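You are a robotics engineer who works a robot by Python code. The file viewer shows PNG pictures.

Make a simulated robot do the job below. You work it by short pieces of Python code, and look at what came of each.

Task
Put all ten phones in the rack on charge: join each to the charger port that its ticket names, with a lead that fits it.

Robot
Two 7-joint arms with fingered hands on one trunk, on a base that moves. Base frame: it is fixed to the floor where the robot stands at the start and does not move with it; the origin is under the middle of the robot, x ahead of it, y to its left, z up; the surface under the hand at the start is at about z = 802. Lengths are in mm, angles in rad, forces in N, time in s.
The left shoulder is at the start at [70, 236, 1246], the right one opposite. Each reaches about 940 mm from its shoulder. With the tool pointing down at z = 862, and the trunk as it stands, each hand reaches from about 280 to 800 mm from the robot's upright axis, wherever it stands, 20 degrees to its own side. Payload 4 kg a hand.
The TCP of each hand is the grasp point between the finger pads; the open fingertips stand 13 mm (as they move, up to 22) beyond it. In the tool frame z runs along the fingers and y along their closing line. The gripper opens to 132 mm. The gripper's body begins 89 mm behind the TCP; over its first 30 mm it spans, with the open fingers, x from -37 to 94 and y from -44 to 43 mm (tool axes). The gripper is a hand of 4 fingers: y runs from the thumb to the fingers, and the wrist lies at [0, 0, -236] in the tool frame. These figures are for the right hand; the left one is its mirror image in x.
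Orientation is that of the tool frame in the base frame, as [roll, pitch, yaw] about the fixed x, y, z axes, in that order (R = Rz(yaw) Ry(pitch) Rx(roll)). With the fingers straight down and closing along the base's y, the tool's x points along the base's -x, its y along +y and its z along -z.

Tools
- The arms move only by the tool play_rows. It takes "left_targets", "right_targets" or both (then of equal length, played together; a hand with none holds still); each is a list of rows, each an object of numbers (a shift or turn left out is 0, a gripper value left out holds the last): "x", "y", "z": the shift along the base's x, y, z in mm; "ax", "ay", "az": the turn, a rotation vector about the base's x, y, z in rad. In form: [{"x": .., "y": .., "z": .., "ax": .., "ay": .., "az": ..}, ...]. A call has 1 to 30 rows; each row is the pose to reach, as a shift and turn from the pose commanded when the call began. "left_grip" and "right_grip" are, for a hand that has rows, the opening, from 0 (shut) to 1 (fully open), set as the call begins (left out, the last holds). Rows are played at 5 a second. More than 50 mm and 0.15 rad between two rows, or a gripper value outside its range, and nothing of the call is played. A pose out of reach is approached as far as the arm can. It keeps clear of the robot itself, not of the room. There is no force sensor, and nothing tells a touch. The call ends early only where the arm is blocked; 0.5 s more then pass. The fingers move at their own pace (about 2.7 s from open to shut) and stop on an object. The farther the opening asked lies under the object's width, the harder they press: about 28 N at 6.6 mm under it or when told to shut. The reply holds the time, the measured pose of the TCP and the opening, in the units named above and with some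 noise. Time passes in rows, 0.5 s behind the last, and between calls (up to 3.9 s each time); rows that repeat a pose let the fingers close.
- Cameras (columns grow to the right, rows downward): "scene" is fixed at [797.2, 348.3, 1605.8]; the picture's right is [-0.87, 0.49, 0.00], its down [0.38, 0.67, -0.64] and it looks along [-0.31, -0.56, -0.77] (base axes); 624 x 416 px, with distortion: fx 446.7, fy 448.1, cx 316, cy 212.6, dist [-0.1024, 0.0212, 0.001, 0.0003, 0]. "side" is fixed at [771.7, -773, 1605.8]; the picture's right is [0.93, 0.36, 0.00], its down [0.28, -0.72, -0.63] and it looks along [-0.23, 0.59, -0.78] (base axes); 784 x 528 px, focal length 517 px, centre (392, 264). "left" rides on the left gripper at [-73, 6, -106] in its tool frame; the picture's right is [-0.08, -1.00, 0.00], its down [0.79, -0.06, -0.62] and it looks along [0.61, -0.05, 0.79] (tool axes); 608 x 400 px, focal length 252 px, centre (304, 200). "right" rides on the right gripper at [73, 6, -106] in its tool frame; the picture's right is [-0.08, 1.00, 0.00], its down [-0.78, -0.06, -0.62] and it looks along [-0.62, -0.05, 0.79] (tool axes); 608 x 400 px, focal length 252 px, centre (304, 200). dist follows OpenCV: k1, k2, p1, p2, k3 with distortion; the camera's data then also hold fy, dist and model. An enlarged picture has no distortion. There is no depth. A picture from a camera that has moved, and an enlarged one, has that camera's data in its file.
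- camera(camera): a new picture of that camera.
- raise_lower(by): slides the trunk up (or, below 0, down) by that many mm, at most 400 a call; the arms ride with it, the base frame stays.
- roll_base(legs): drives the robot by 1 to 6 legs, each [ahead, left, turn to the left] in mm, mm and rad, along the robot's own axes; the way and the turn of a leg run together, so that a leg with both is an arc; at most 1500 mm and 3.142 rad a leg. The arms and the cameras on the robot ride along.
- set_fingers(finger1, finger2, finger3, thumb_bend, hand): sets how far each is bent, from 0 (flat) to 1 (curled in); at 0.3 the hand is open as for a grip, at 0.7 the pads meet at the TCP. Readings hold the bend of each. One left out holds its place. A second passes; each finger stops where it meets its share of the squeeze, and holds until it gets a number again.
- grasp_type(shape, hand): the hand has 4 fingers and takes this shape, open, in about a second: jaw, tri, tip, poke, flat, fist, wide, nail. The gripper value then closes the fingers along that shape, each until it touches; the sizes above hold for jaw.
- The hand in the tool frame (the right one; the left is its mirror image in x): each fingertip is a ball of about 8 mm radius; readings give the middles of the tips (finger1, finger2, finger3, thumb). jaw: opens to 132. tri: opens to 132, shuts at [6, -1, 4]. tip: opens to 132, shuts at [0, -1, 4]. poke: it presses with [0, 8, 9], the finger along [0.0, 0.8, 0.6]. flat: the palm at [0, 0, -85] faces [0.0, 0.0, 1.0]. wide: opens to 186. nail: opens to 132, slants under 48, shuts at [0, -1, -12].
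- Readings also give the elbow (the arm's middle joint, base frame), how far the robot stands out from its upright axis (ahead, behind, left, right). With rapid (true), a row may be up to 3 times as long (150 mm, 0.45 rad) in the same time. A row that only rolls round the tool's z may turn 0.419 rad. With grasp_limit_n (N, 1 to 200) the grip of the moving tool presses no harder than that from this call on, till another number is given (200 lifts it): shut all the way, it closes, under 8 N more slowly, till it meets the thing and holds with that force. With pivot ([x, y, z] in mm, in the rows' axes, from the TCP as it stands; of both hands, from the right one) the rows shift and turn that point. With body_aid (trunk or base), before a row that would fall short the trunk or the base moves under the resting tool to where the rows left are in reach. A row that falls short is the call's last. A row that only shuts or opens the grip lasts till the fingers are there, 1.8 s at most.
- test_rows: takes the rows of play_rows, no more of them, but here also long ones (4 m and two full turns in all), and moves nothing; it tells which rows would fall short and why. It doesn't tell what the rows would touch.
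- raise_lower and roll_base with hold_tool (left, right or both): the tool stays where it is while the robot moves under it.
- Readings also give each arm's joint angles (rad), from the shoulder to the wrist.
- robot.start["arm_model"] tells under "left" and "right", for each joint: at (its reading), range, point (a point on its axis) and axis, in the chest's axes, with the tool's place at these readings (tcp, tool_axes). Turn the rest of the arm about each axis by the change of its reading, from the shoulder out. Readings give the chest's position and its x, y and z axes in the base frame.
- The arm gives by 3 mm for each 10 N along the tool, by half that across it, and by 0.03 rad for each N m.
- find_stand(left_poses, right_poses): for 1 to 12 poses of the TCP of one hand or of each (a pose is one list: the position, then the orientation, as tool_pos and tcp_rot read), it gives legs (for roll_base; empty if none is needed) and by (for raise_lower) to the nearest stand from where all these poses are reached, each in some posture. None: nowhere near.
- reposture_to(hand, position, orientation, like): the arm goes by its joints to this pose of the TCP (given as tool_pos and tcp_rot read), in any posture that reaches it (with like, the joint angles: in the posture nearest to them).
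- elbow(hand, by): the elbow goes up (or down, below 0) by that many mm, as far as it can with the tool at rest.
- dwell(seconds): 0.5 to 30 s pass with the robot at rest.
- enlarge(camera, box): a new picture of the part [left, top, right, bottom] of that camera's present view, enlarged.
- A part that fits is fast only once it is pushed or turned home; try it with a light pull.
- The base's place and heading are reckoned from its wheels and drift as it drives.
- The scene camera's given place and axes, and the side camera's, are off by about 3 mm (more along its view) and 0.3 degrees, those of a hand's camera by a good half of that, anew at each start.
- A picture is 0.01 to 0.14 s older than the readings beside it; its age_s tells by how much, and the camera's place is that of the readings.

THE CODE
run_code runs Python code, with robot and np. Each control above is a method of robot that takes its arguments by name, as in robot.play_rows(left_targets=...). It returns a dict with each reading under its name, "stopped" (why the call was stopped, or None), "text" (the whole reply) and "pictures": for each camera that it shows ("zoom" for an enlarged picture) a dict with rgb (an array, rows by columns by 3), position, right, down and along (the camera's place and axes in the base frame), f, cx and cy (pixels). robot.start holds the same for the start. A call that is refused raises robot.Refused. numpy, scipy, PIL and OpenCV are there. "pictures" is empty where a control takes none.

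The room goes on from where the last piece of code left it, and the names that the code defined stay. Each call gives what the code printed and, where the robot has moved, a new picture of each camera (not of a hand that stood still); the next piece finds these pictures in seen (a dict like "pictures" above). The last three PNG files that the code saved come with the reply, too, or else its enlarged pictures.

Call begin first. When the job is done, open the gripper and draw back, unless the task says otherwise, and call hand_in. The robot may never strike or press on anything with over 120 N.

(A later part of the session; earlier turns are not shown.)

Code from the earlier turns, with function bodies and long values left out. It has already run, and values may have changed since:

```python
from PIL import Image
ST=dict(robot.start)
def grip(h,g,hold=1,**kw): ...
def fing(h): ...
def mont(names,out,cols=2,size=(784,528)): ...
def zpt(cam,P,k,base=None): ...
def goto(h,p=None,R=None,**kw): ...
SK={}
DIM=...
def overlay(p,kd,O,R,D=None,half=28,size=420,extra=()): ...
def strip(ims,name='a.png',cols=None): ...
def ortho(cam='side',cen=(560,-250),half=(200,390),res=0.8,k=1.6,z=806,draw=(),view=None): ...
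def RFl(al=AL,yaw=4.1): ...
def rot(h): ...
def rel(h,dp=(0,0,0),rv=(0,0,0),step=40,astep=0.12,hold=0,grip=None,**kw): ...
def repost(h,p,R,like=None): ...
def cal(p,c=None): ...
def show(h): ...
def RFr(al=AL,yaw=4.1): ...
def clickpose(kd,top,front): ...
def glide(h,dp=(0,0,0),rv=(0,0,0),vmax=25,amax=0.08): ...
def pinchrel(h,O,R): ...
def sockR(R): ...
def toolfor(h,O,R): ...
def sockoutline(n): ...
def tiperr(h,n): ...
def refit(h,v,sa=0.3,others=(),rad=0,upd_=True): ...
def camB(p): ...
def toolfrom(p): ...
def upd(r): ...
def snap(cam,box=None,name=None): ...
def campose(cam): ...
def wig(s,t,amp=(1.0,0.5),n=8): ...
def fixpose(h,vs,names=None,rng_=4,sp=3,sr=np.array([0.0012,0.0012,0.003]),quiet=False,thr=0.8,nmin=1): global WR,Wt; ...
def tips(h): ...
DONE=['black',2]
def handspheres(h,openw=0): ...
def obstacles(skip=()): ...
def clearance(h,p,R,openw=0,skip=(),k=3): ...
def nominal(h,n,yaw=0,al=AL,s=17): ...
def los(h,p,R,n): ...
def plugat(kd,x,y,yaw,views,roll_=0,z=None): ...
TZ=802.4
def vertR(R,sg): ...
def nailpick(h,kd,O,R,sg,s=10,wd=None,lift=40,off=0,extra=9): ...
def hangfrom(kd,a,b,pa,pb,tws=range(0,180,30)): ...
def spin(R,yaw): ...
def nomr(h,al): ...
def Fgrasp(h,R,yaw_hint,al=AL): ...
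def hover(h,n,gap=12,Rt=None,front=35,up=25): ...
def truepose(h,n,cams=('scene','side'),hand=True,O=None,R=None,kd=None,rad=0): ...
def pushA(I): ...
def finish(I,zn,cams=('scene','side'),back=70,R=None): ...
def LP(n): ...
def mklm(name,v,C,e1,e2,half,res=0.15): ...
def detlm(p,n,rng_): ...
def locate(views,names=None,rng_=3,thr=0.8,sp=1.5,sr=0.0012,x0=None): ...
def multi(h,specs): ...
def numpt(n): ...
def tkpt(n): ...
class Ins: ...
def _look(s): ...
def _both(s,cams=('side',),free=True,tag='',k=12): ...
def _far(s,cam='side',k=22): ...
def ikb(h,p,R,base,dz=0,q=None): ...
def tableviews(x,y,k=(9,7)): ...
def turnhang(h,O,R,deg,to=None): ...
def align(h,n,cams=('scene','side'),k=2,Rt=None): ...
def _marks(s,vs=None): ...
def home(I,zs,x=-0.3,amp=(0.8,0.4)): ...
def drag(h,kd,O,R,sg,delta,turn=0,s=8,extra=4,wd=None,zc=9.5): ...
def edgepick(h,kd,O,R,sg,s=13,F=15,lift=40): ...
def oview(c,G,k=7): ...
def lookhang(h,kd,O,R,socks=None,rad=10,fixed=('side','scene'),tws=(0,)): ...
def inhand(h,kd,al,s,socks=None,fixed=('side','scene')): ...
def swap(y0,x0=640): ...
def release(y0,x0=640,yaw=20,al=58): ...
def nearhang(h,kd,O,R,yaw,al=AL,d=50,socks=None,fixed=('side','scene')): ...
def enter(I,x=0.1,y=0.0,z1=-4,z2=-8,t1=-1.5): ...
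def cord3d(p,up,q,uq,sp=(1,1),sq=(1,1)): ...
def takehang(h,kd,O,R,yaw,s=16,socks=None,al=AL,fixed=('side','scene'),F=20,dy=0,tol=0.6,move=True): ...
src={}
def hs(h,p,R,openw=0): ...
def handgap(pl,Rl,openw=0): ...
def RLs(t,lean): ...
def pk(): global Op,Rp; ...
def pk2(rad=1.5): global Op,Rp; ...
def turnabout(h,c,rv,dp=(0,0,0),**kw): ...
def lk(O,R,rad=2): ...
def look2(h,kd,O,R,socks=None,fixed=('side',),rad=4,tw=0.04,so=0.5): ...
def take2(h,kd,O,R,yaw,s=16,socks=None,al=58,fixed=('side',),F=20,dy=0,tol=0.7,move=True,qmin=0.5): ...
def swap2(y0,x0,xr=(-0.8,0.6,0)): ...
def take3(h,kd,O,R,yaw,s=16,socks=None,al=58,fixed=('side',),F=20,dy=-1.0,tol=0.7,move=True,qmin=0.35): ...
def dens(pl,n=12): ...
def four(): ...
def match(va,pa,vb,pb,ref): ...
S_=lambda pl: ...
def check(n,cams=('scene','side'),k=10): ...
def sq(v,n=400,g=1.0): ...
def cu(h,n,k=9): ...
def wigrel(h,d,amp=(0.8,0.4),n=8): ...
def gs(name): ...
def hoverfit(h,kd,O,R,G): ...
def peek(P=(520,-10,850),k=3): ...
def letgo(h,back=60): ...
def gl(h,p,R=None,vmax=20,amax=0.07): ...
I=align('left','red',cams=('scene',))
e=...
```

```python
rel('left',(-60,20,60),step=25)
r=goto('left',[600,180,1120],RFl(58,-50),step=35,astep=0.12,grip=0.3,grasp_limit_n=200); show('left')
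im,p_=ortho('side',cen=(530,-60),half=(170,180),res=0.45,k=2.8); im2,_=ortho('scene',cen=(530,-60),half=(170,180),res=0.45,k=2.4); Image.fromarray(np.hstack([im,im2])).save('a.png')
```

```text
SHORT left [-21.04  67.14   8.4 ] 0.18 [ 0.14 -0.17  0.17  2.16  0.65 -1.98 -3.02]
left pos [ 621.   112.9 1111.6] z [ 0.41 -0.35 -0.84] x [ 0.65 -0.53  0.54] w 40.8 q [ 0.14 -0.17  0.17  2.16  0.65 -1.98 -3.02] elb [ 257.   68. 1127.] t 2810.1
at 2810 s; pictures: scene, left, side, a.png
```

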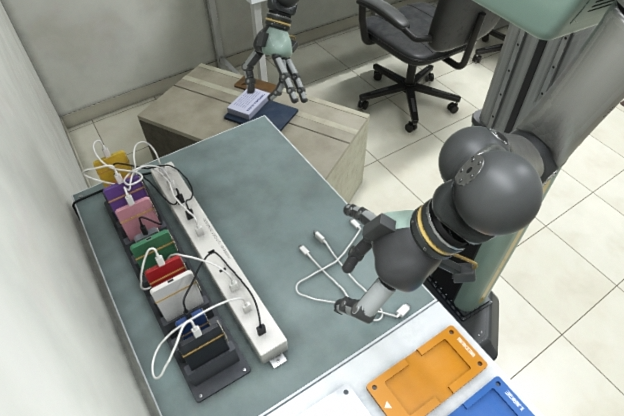

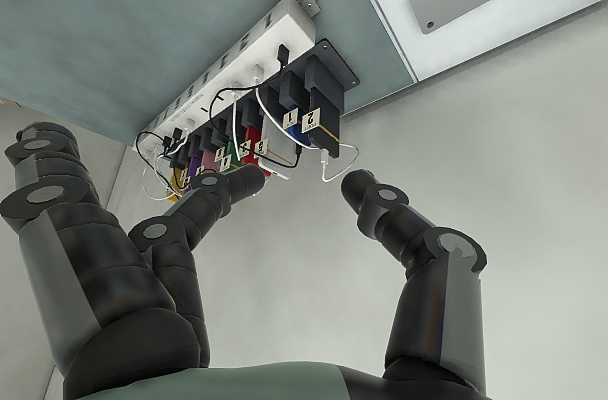

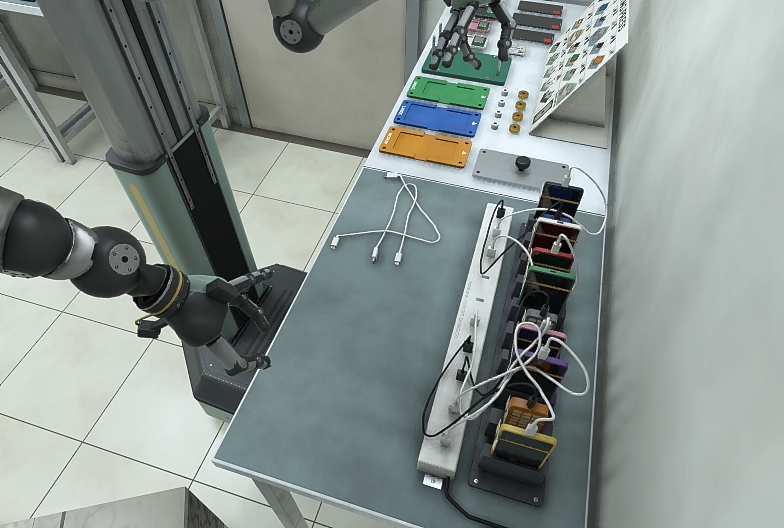

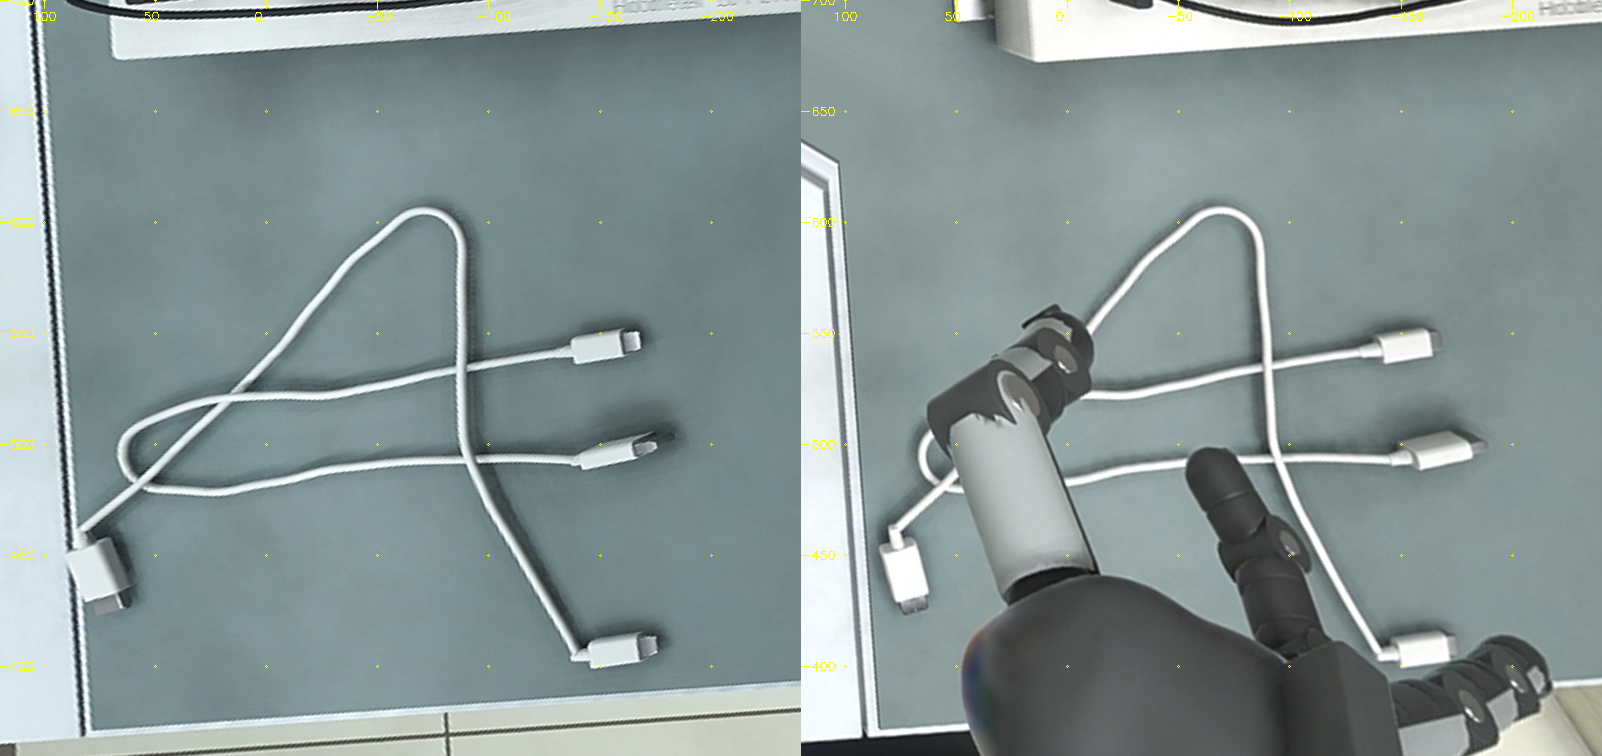

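```python
print(src['edgepick'][1]); print(src['swap'][1]); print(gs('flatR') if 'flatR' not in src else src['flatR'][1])
r=goto('left',[640,0,1150],RFl(58,-30),step=30); show('left')
upd(robot.elbow(hand='left',by=300)); show('left')
```

```text
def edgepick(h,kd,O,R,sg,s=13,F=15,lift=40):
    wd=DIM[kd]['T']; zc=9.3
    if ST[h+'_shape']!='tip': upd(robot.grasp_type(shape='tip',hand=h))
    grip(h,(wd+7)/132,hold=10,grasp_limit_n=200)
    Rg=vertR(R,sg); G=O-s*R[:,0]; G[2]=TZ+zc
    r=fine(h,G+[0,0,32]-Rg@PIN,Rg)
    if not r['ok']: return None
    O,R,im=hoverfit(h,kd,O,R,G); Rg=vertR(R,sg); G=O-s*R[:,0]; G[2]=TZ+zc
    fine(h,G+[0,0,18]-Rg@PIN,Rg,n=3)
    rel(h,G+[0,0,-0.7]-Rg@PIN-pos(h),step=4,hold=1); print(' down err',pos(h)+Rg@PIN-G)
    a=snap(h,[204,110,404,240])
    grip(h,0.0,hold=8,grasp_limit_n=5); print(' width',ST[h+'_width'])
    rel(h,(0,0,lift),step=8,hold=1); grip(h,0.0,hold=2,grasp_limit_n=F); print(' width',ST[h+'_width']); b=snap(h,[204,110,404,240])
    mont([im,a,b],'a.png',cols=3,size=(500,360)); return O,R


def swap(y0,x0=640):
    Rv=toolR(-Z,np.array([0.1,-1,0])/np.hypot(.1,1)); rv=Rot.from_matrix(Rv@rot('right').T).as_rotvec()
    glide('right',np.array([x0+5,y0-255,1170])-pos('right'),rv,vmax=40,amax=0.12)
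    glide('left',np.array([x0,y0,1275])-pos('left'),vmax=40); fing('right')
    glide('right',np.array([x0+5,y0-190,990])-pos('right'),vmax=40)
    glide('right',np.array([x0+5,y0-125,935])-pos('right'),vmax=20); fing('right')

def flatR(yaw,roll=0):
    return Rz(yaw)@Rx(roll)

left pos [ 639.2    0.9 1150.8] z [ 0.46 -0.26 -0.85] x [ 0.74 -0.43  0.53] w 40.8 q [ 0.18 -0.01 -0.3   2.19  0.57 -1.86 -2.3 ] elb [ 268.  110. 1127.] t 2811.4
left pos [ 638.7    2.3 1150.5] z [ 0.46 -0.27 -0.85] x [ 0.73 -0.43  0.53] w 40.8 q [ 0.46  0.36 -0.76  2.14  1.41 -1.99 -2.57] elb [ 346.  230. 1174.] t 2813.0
at 2813 s; pictures: scene, left, side
```

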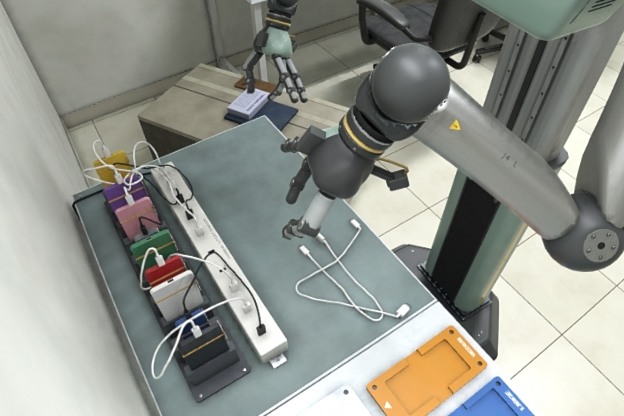

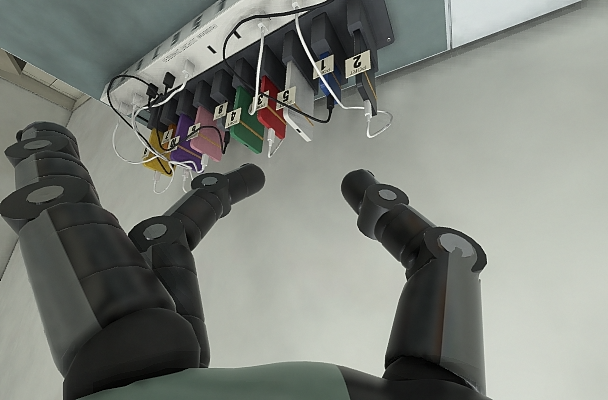

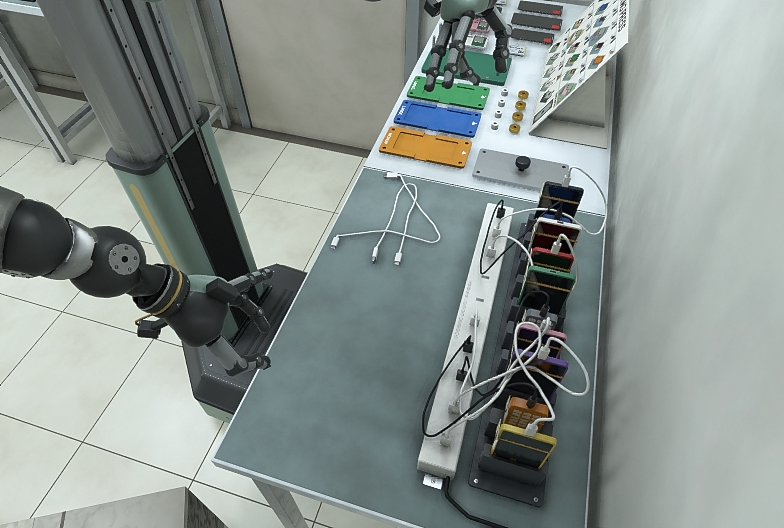

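```python
r=goto('left',[600,20,1180],RFl(58,-30),step=20); show('left')
repost('left',[590,60,1170],RFl(58,-40),like=[1.6,1.1,-1.7,2.15,-0.9,-0.2,0.3]); show('left')
r=goto('left',[580,200,1120],RFl(58,-50),step=35); show('left')
tv=tableviews(497,-165)
OA,RA=plugat('A',500,-170,-80,tv,roll_=90)
strip([overlay(tv[0],'A',OA,RA,size=400),overlay(tv[1],'A',OA,RA,size=400),sq(zpt('side',[440,72,808],9)),sq(zpt('scene',[440,72,808],7))])
```

```text
left pos [ 600.1   20.6 1180.2] z [ 0.46 -0.27 -0.85] x [ 0.73 -0.43  0.53] w 40.8 q [ 0.25  0.26 -0.49  2.34  0.91 -2.01 -2.32] elb [ 288.  203. 1142.] t 2814.1
left pos [ 589.9   60.9 1173.5] z [ 0.41 -0.34 -0.85] x [ 0.65 -0.55  0.53] w 40.7 q [ 1.56  1.13 -1.62  2.34 -1.03 -0.3   0.41] elb [ 354.  423. 1457.] t 2818.8
left pos [ 581.2  201.3 1120.4] z [ 0.34 -0.41 -0.85] x [ 0.54 -0.65  0.53] w 40.7 q [ 1.41  1.48 -1.64  2.12 -0.84  0.02 -0.29] elb [ 236.  466. 1444.] t 2820.4
A [ 501.66 -173.63  810.43] yaw -77.5 [(98, 0.9), (120, 0.8)]
at 2820 s; pictures: scene, left, side, a.png
```

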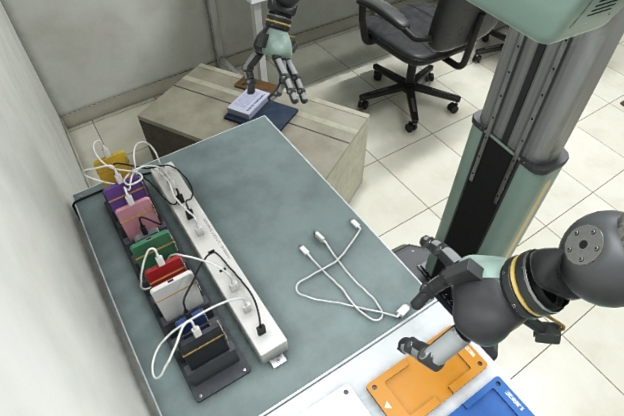

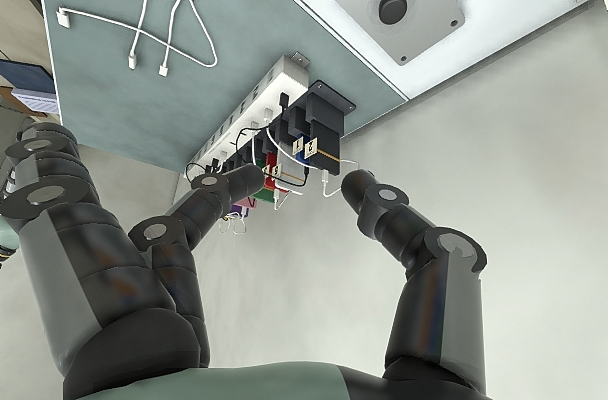

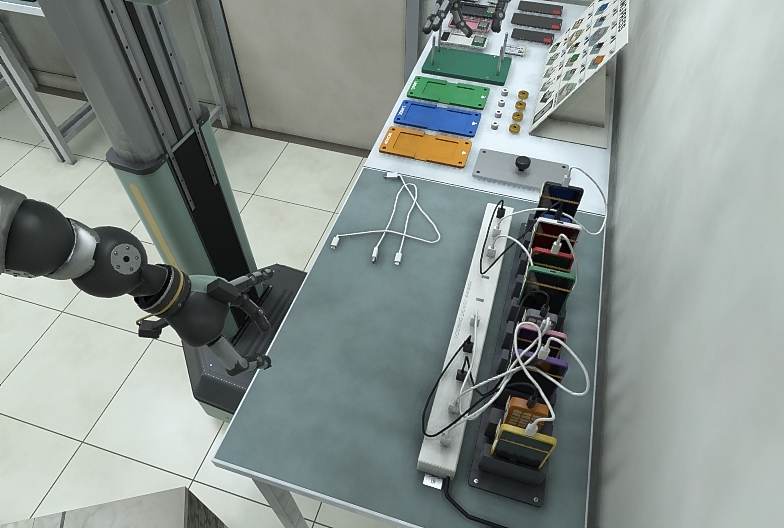

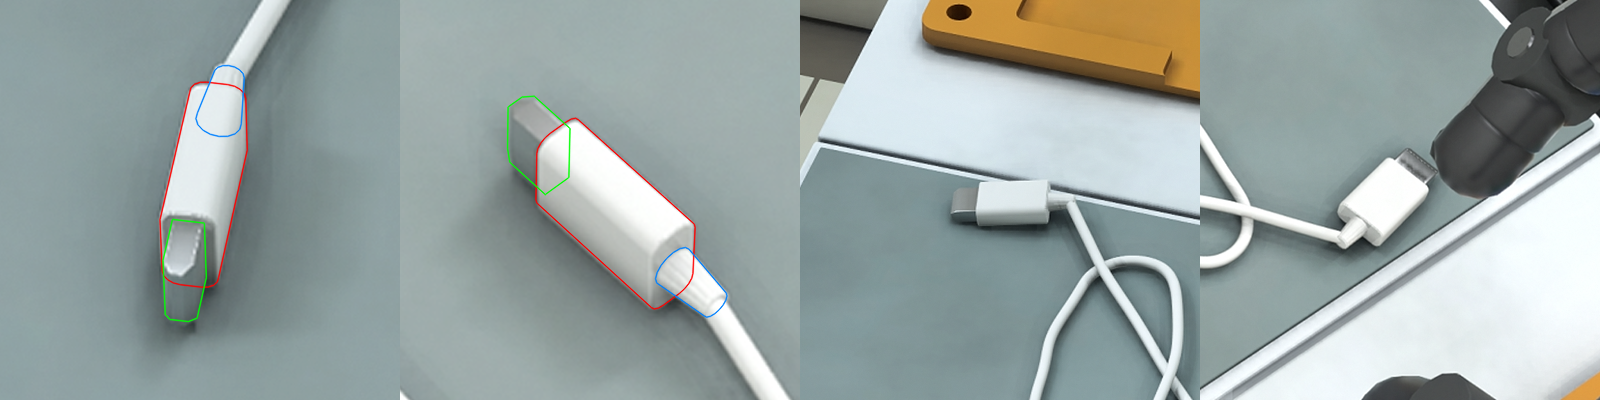

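```python
tv=tableviews(408,-160); OC,RC=plugat('C',409,-168,-83,tv)
Rg=vertR(RC,1)
r=goto('right',[470,-300,960],Rg,step=35,astep=0.12); r=goto('right',[OC[0]+10,OC[1]-10,900],Rg,step=30); show('right')
if r['ok']:
    res=drag('right','C',OC,RC,1,delta=np.array([27.,-45,0]),turn=-12,s=8,extra=4); print(res)
```

```text
C [ 409.49 -169.21  805.81] yaw -82.0 [(91, 0.89), (106, 0.8)]
right pos [ 419.2 -176.9  901.3] z [ 0.  0. -1.] x [ 0.14 -0.99 -0.  ] w 40.1 q [ 1.1   0.39 -1.89  1.93 -1.24 -0.59 -0.19] elb [ 469. -451. 1295.] t 2825.3
 hover fit [ 411.99 -169.13  805.81] moved [ 2.5  0.1 -0. ] yaw -81.7 [(99, 0.9)]
 down err [ 0.19 -0.23 -0.1 ]
 width 5.4
(array([ 437.32, -214.2 ,  805.81]), array([[-0.06,  1.  ,  0.  ],
       [-1.  , -0.06,  0.  ],
       [ 0.  , -0.  ,  1.  ]]))
at 2842 s; pictures: scene, right, side, a.png
```

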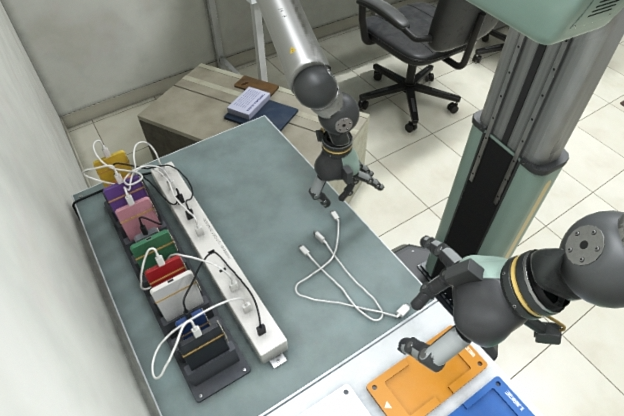

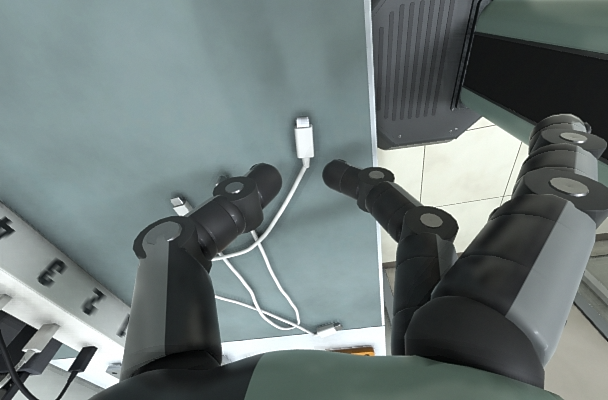

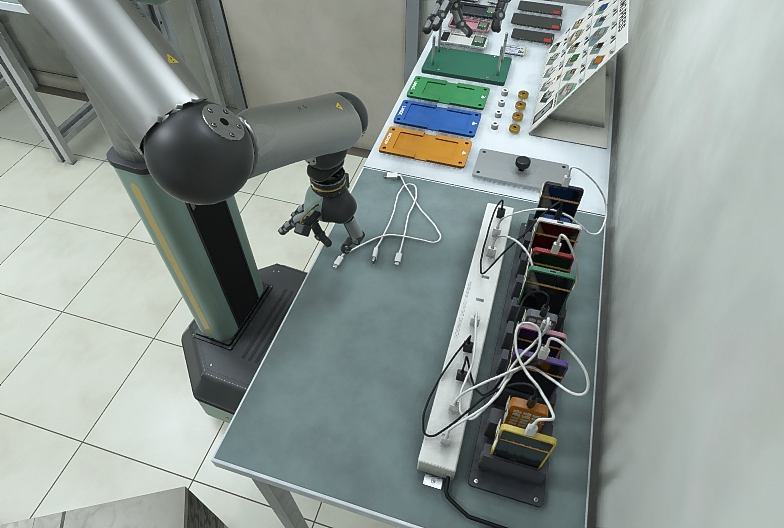

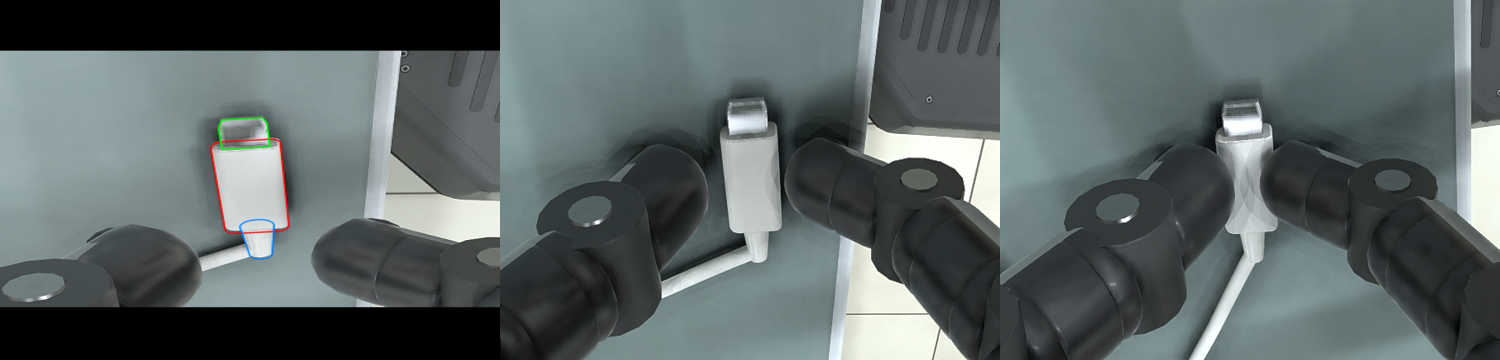

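```python
OC,RC=res
v=cal(zpt('right',OC,3)); OC,RC=plugat('C',OC[0],OC[1],-94,[v]); OC[2]=TZ+DIM['C']['T']/2
res=nailpick('right','C',OC,RC,1,s=11); fing('right')
if ST['right_width']>6:
    gl('right',[500,-165,945],vmax=20); gl('right',[600,-205,950],vmax=20); fing('right')
    strip(peek((560,-140,850),3.5))
```

```text
C [ 437.71 -213.28  806.06] yaw -93.7 [(104, 0.91)]
 hover fit [ 437.6  -213.04  805.8 ] moved [-0.1  0.2 -0. ] yaw -93.6 [(93, 0.92)]
 down err [ 0.98  0.57 -0.4 ]
 width 9.3
 width 8.6
right nail w 8.6 bend [0.16, 0.73, 0.23, 0.9] tips [[22.8, 86.6, 0.0], [-0.5, 11.2, -10.9], [-22.7, 82.2, 0.7], [-0.4, -15.2, -12.4]] t 2856.2
right nail w 8.0 bend [0.16, 0.74, 0.23, 0.9] tips [[22.8, 86.6, 0.0], [-0.1, 11.0, -11.1], [-22.7, 82.2, 0.7], [-0.4, -15.2, -12.4]] t 2860.8
at 2861 s; pictures: scene, right, side, a.png
```

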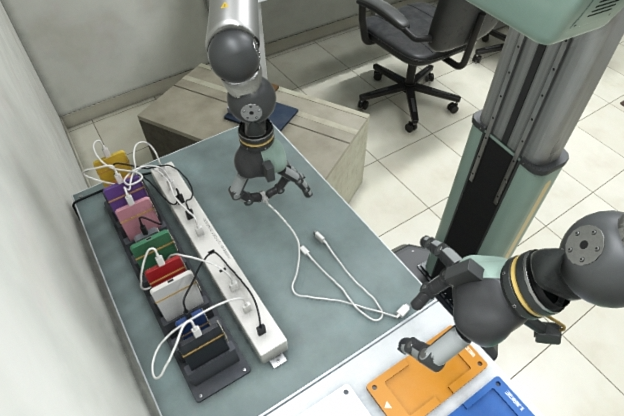

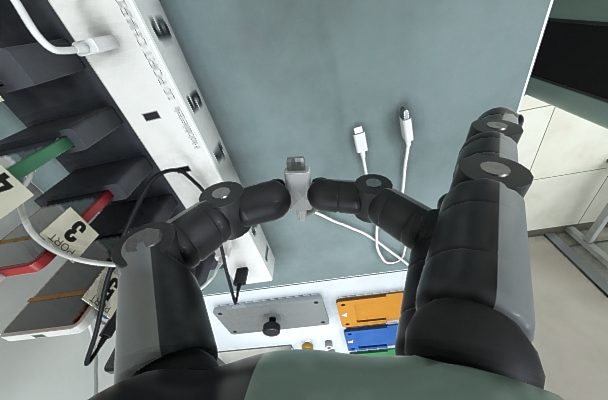

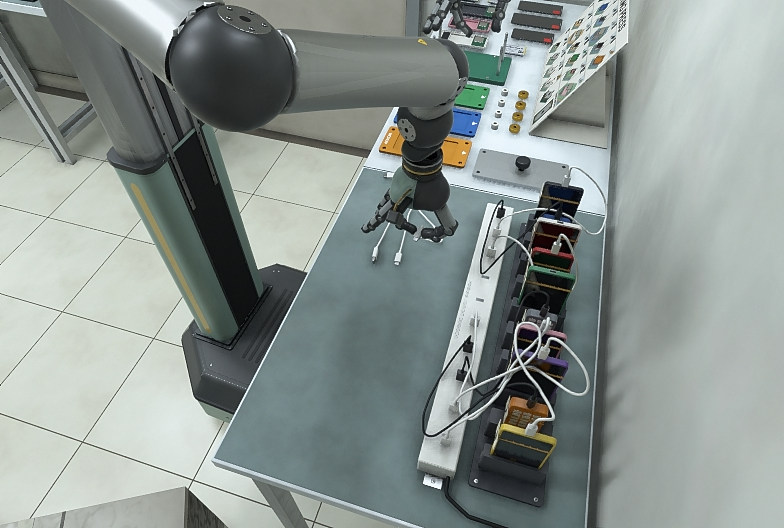

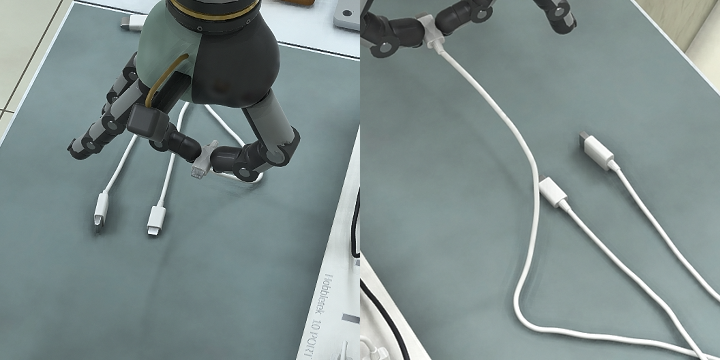

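```python
gl('right',[615,-255,870],vmax=15); gl('right',[615,-270,TZ+9.2+4-11.7+4],vmax=8)
grip('right',22/132,hold=6,grasp_limit_n=200); rel('right',(0,0,70),step=15)
upd(robot.grasp_type(shape='tip',hand='right')); grip('right',15/132,hold=10)
tv=[cal(zpt('scene',[497,-165,806],7))]
OA,RA=plugat('A',OA[0],OA[1],-77.5,tv,roll_=90)
r=goto('right',[OA[0],OA[1]-5,890],vertR(RA,1),step=25); show('right')
```

```text
A [ 501.74 -173.32  810.32] yaw -78.0 [(118, 0.9)]
right pos [ 504.4 -178.9  890.5] z [-0. -0. -1.] x [ 0.2  -0.98  0.  ] w 15.1 q [ 1.22  0.34 -1.96  1.7  -1.1  -0.4  -0.44] elb [ 490. -437. 1332.] t 2877.4
at 2877 s; pictures: scene, right, side, 3496_zoom.png
```

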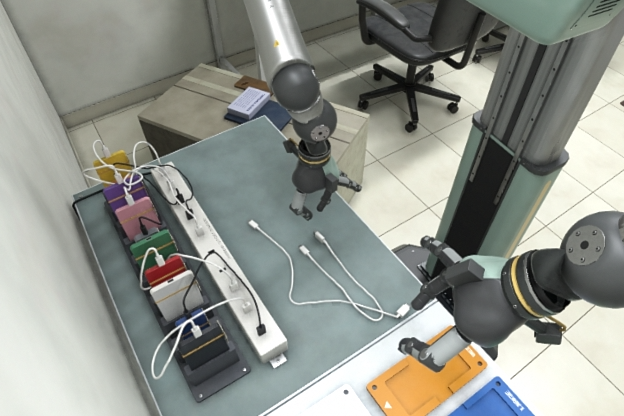

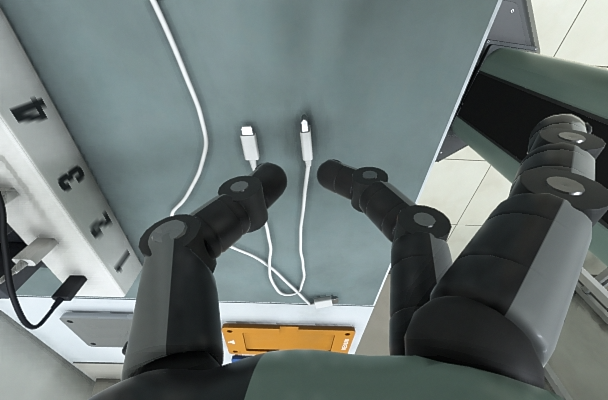

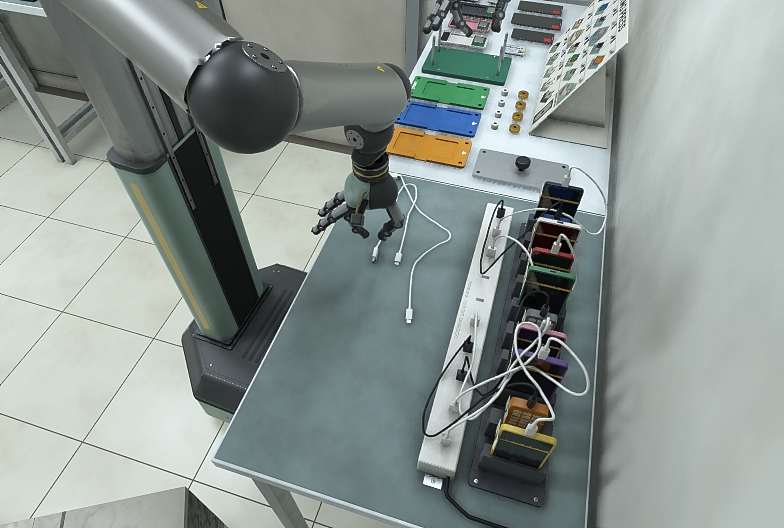

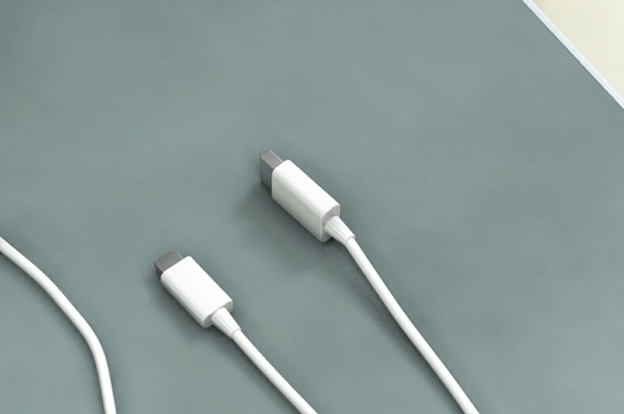

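```python
res=edgepick('right','A',OA,RA,1,s=13,F=15); fing('right')
```

```text
hover fit [ 503.28 -174.43  810.32] moved [ 1.5 -1.1  0. ] yaw -77.6 [(108, 0.98)]
 down err [-1.29  2.5   0.1 ]
 width 3.3
 width 2.3
right tip w 2.3 bend [0.25, 0.7, 0.26, 0.68] tips [[22.9, 79.0, 2.8], [-0.2, 7.9, 5.2], [-23.2, 78.8, 3.7], [-0.8, -10.8, 3.3]] t 2889.5
at 2889 s; pictures: scene, right, side, a.png
```

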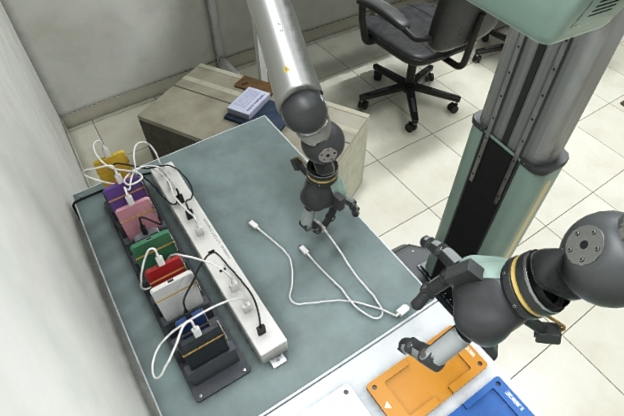

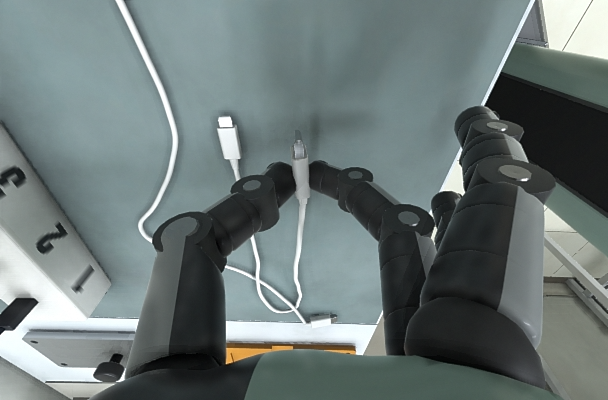

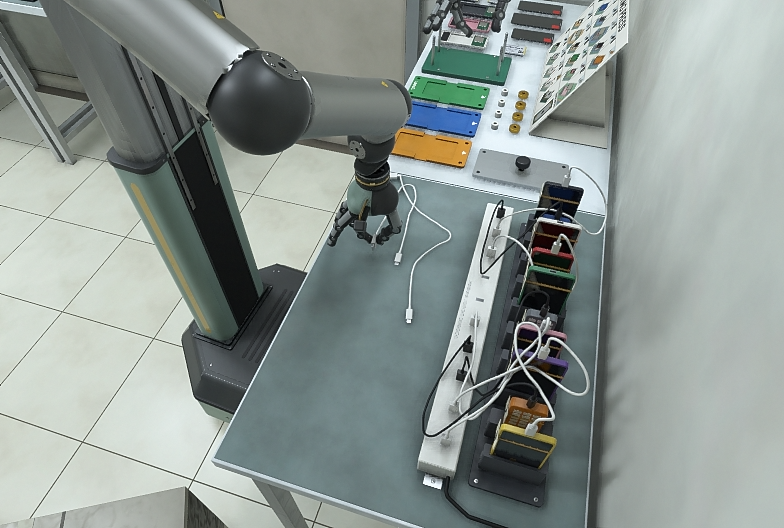

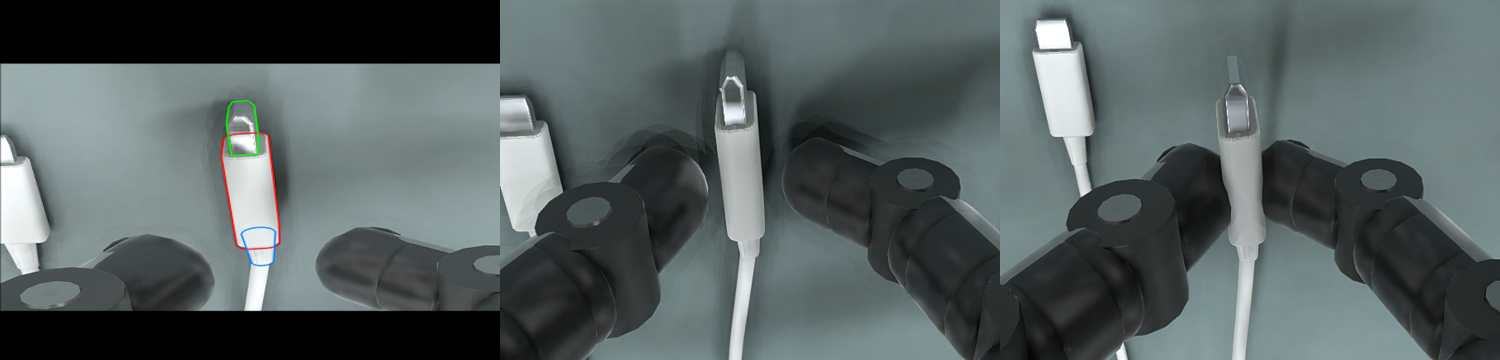

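```python
gl('right',[495,-70,1000],vmax=25); a=peek((510,0,850),3.5)
gl('right',[480,-60,1100],vmax=18); b=peek((510,-10,860),3.5); fing('right')
strip(a+b)
```

```text
right tip w 2.3 bend [0.26, 0.7, 0.26, 0.68] tips [[22.9, 78.9, 3.7], [-0.2, 7.9, 5.2], [-23.5, 77.9, 2.2], [-0.8, -10.8, 3.3]] t 2894.8
at 2895 s; pictures: scene, right, side, a.png
```

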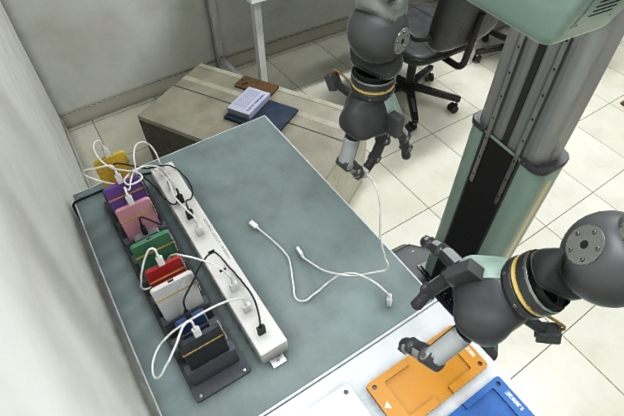

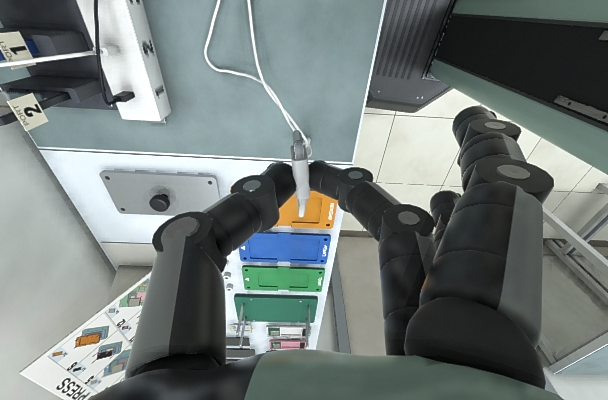

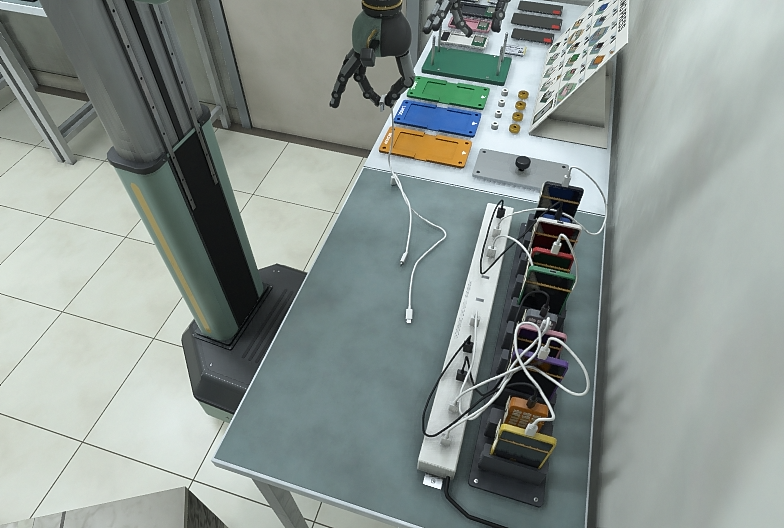

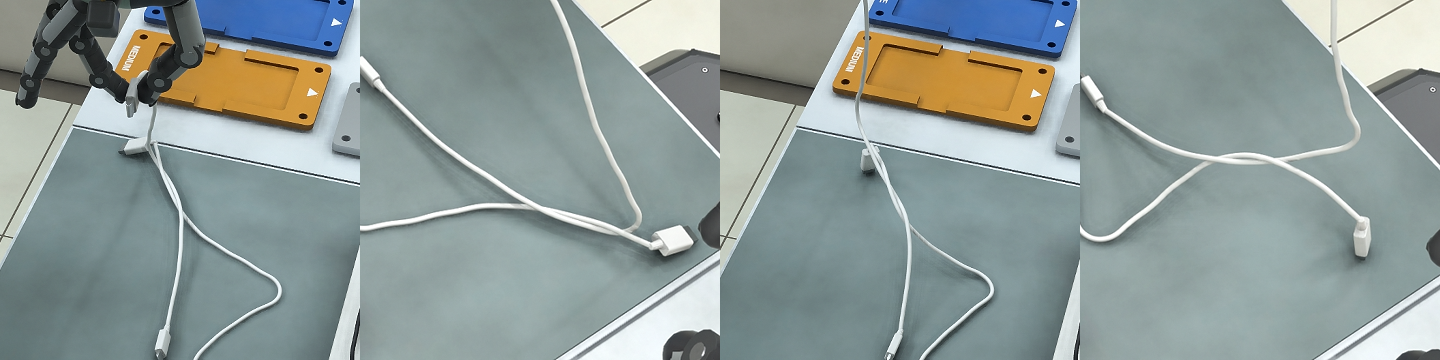

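```python
gl('right',[490,-120,1190],vmax=15); a=peek((520,-60,870),3)
gl('right',[500,-170,1250],vmax=12); b=peek((520,-100,870),3); fing('right')
strip(a+b)
```

```text
right tip w 2.3 bend [0.26, 0.7, 0.26, 0.68] tips [[22.9, 78.9, 3.7], [-0.2, 7.9, 5.2], [-23.5, 77.9, 2.2], [-0.8, -10.8, 3.3]] t 2901.3
at 2903 s; pictures: scene, right, side, a.png
```

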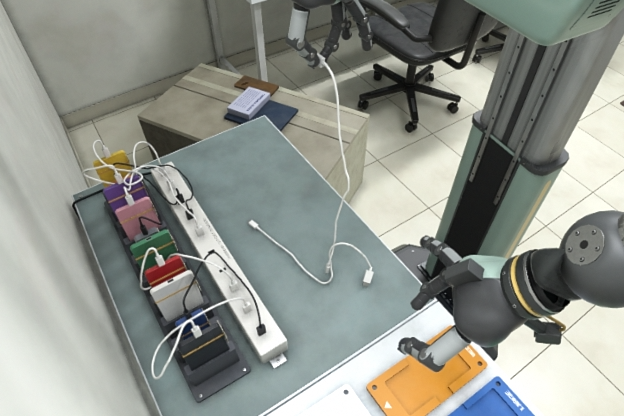

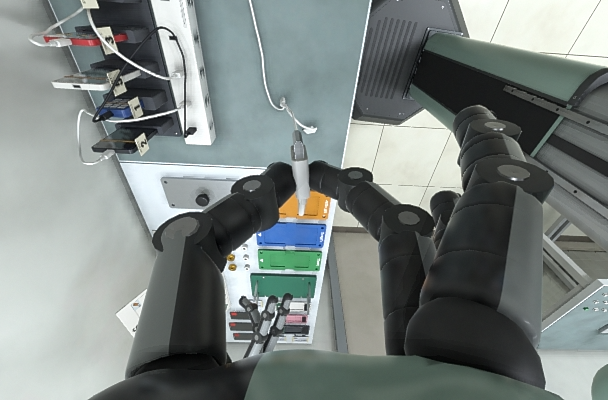

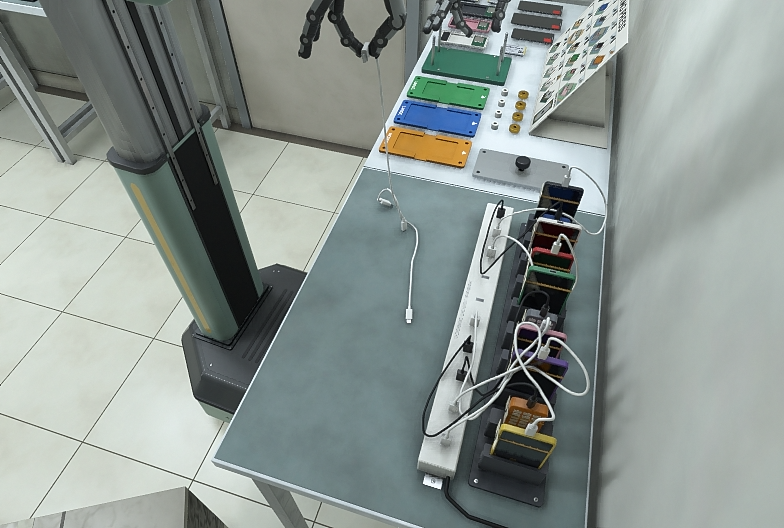

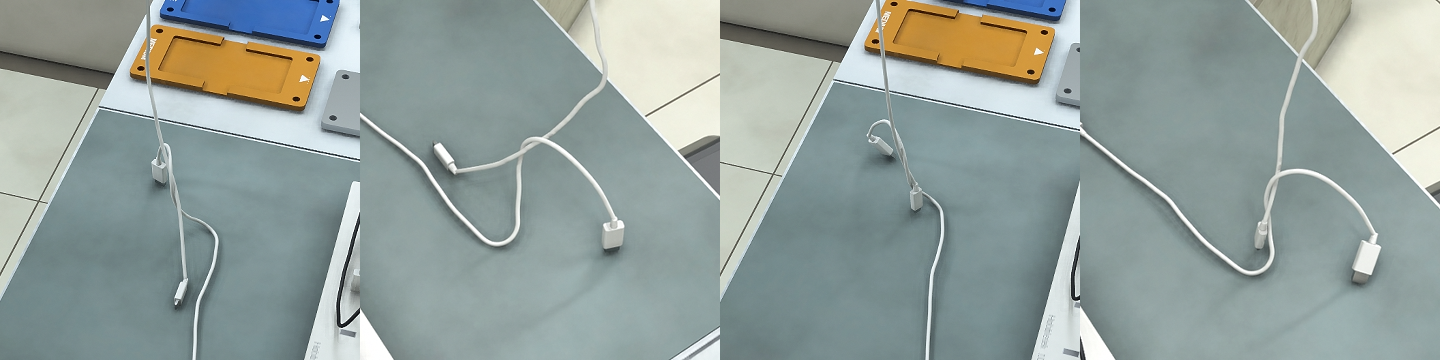

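```python
gl('right',[520,-150,1300],vmax=10); a=peek((520,-100,880),3.5)
gl('right',[560,-170,1335],vmax=10); upd(robot.dwell(seconds=1)); b=peek((540,-120,880),3); fing('right')
strip(a+b)
```

```text
right tip w 2.3 bend [0.26, 0.7, 0.26, 0.68] tips [[22.9, 78.9, 3.7], [-0.2, 7.9, 5.2], [-23.5, 77.9, 2.2], [-0.8, -10.8, 3.3]] t 2908.8
at 2910 s; pictures: scene, right, side, a.png
```

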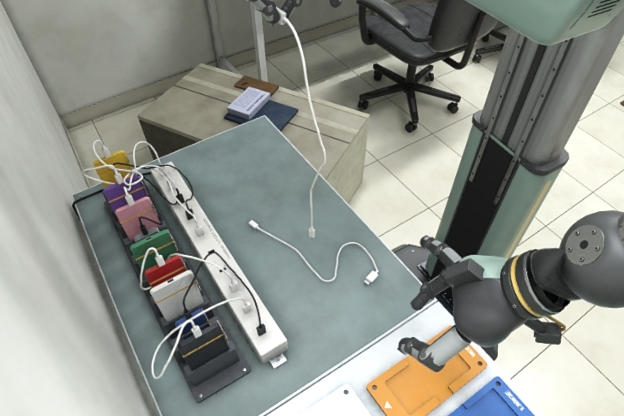

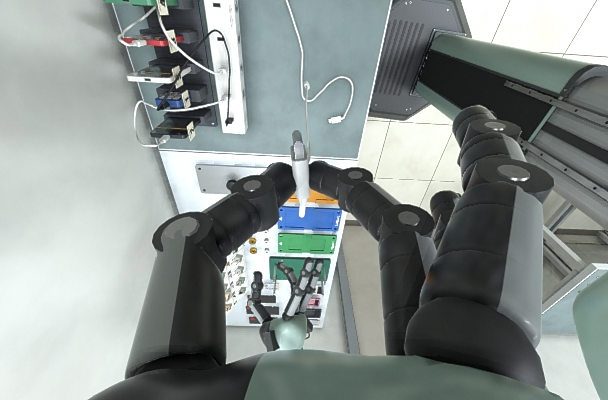

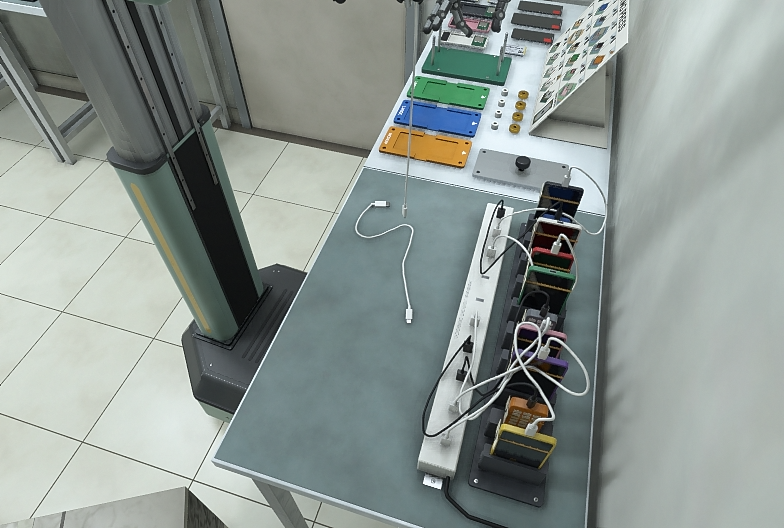

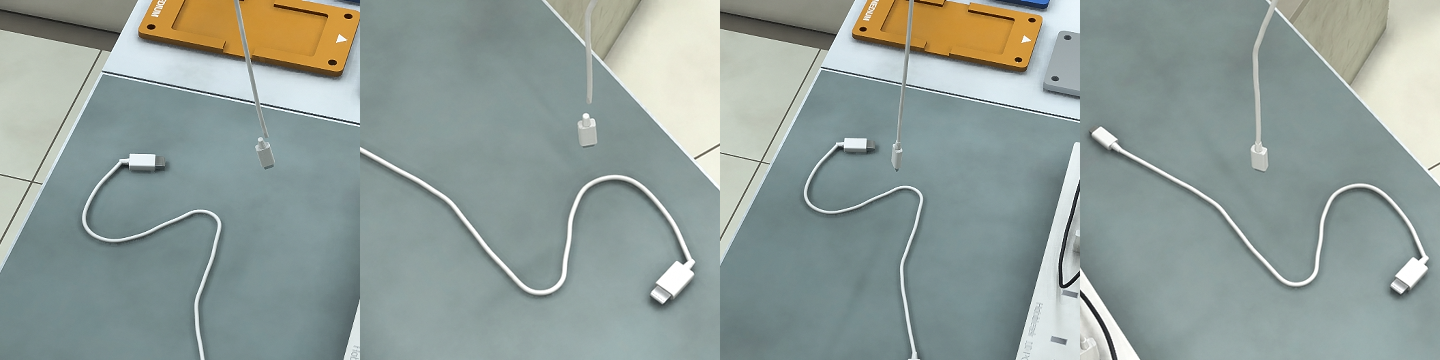

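```python
gl('right',[605,-205,1325],vmax=12)
r=goto('left',[590,10,1020],RFl(58,-80),step=40,astep=0.14); show('left'); upd(robot.dwell(seconds=2))
HP=np.array([600,-160,895.])
a=cal(zpt('side',HP,3.5)); b=cal(zpt('scene',HP,3.5)); mont([a,b],'a.png')
```

```text
left pos [ 591.6    5.2 1020.2] z [ 0.09 -0.52 -0.85] x [ 0.15 -0.84  0.52] w 40.7 q [ 1.29  0.91 -1.75  1.88 -0.74 -0.01 -0.53] elb [ 405.  376. 1388.] t 2914.4
at 2917 s; pictures: scene, right, left, side, a.png
```

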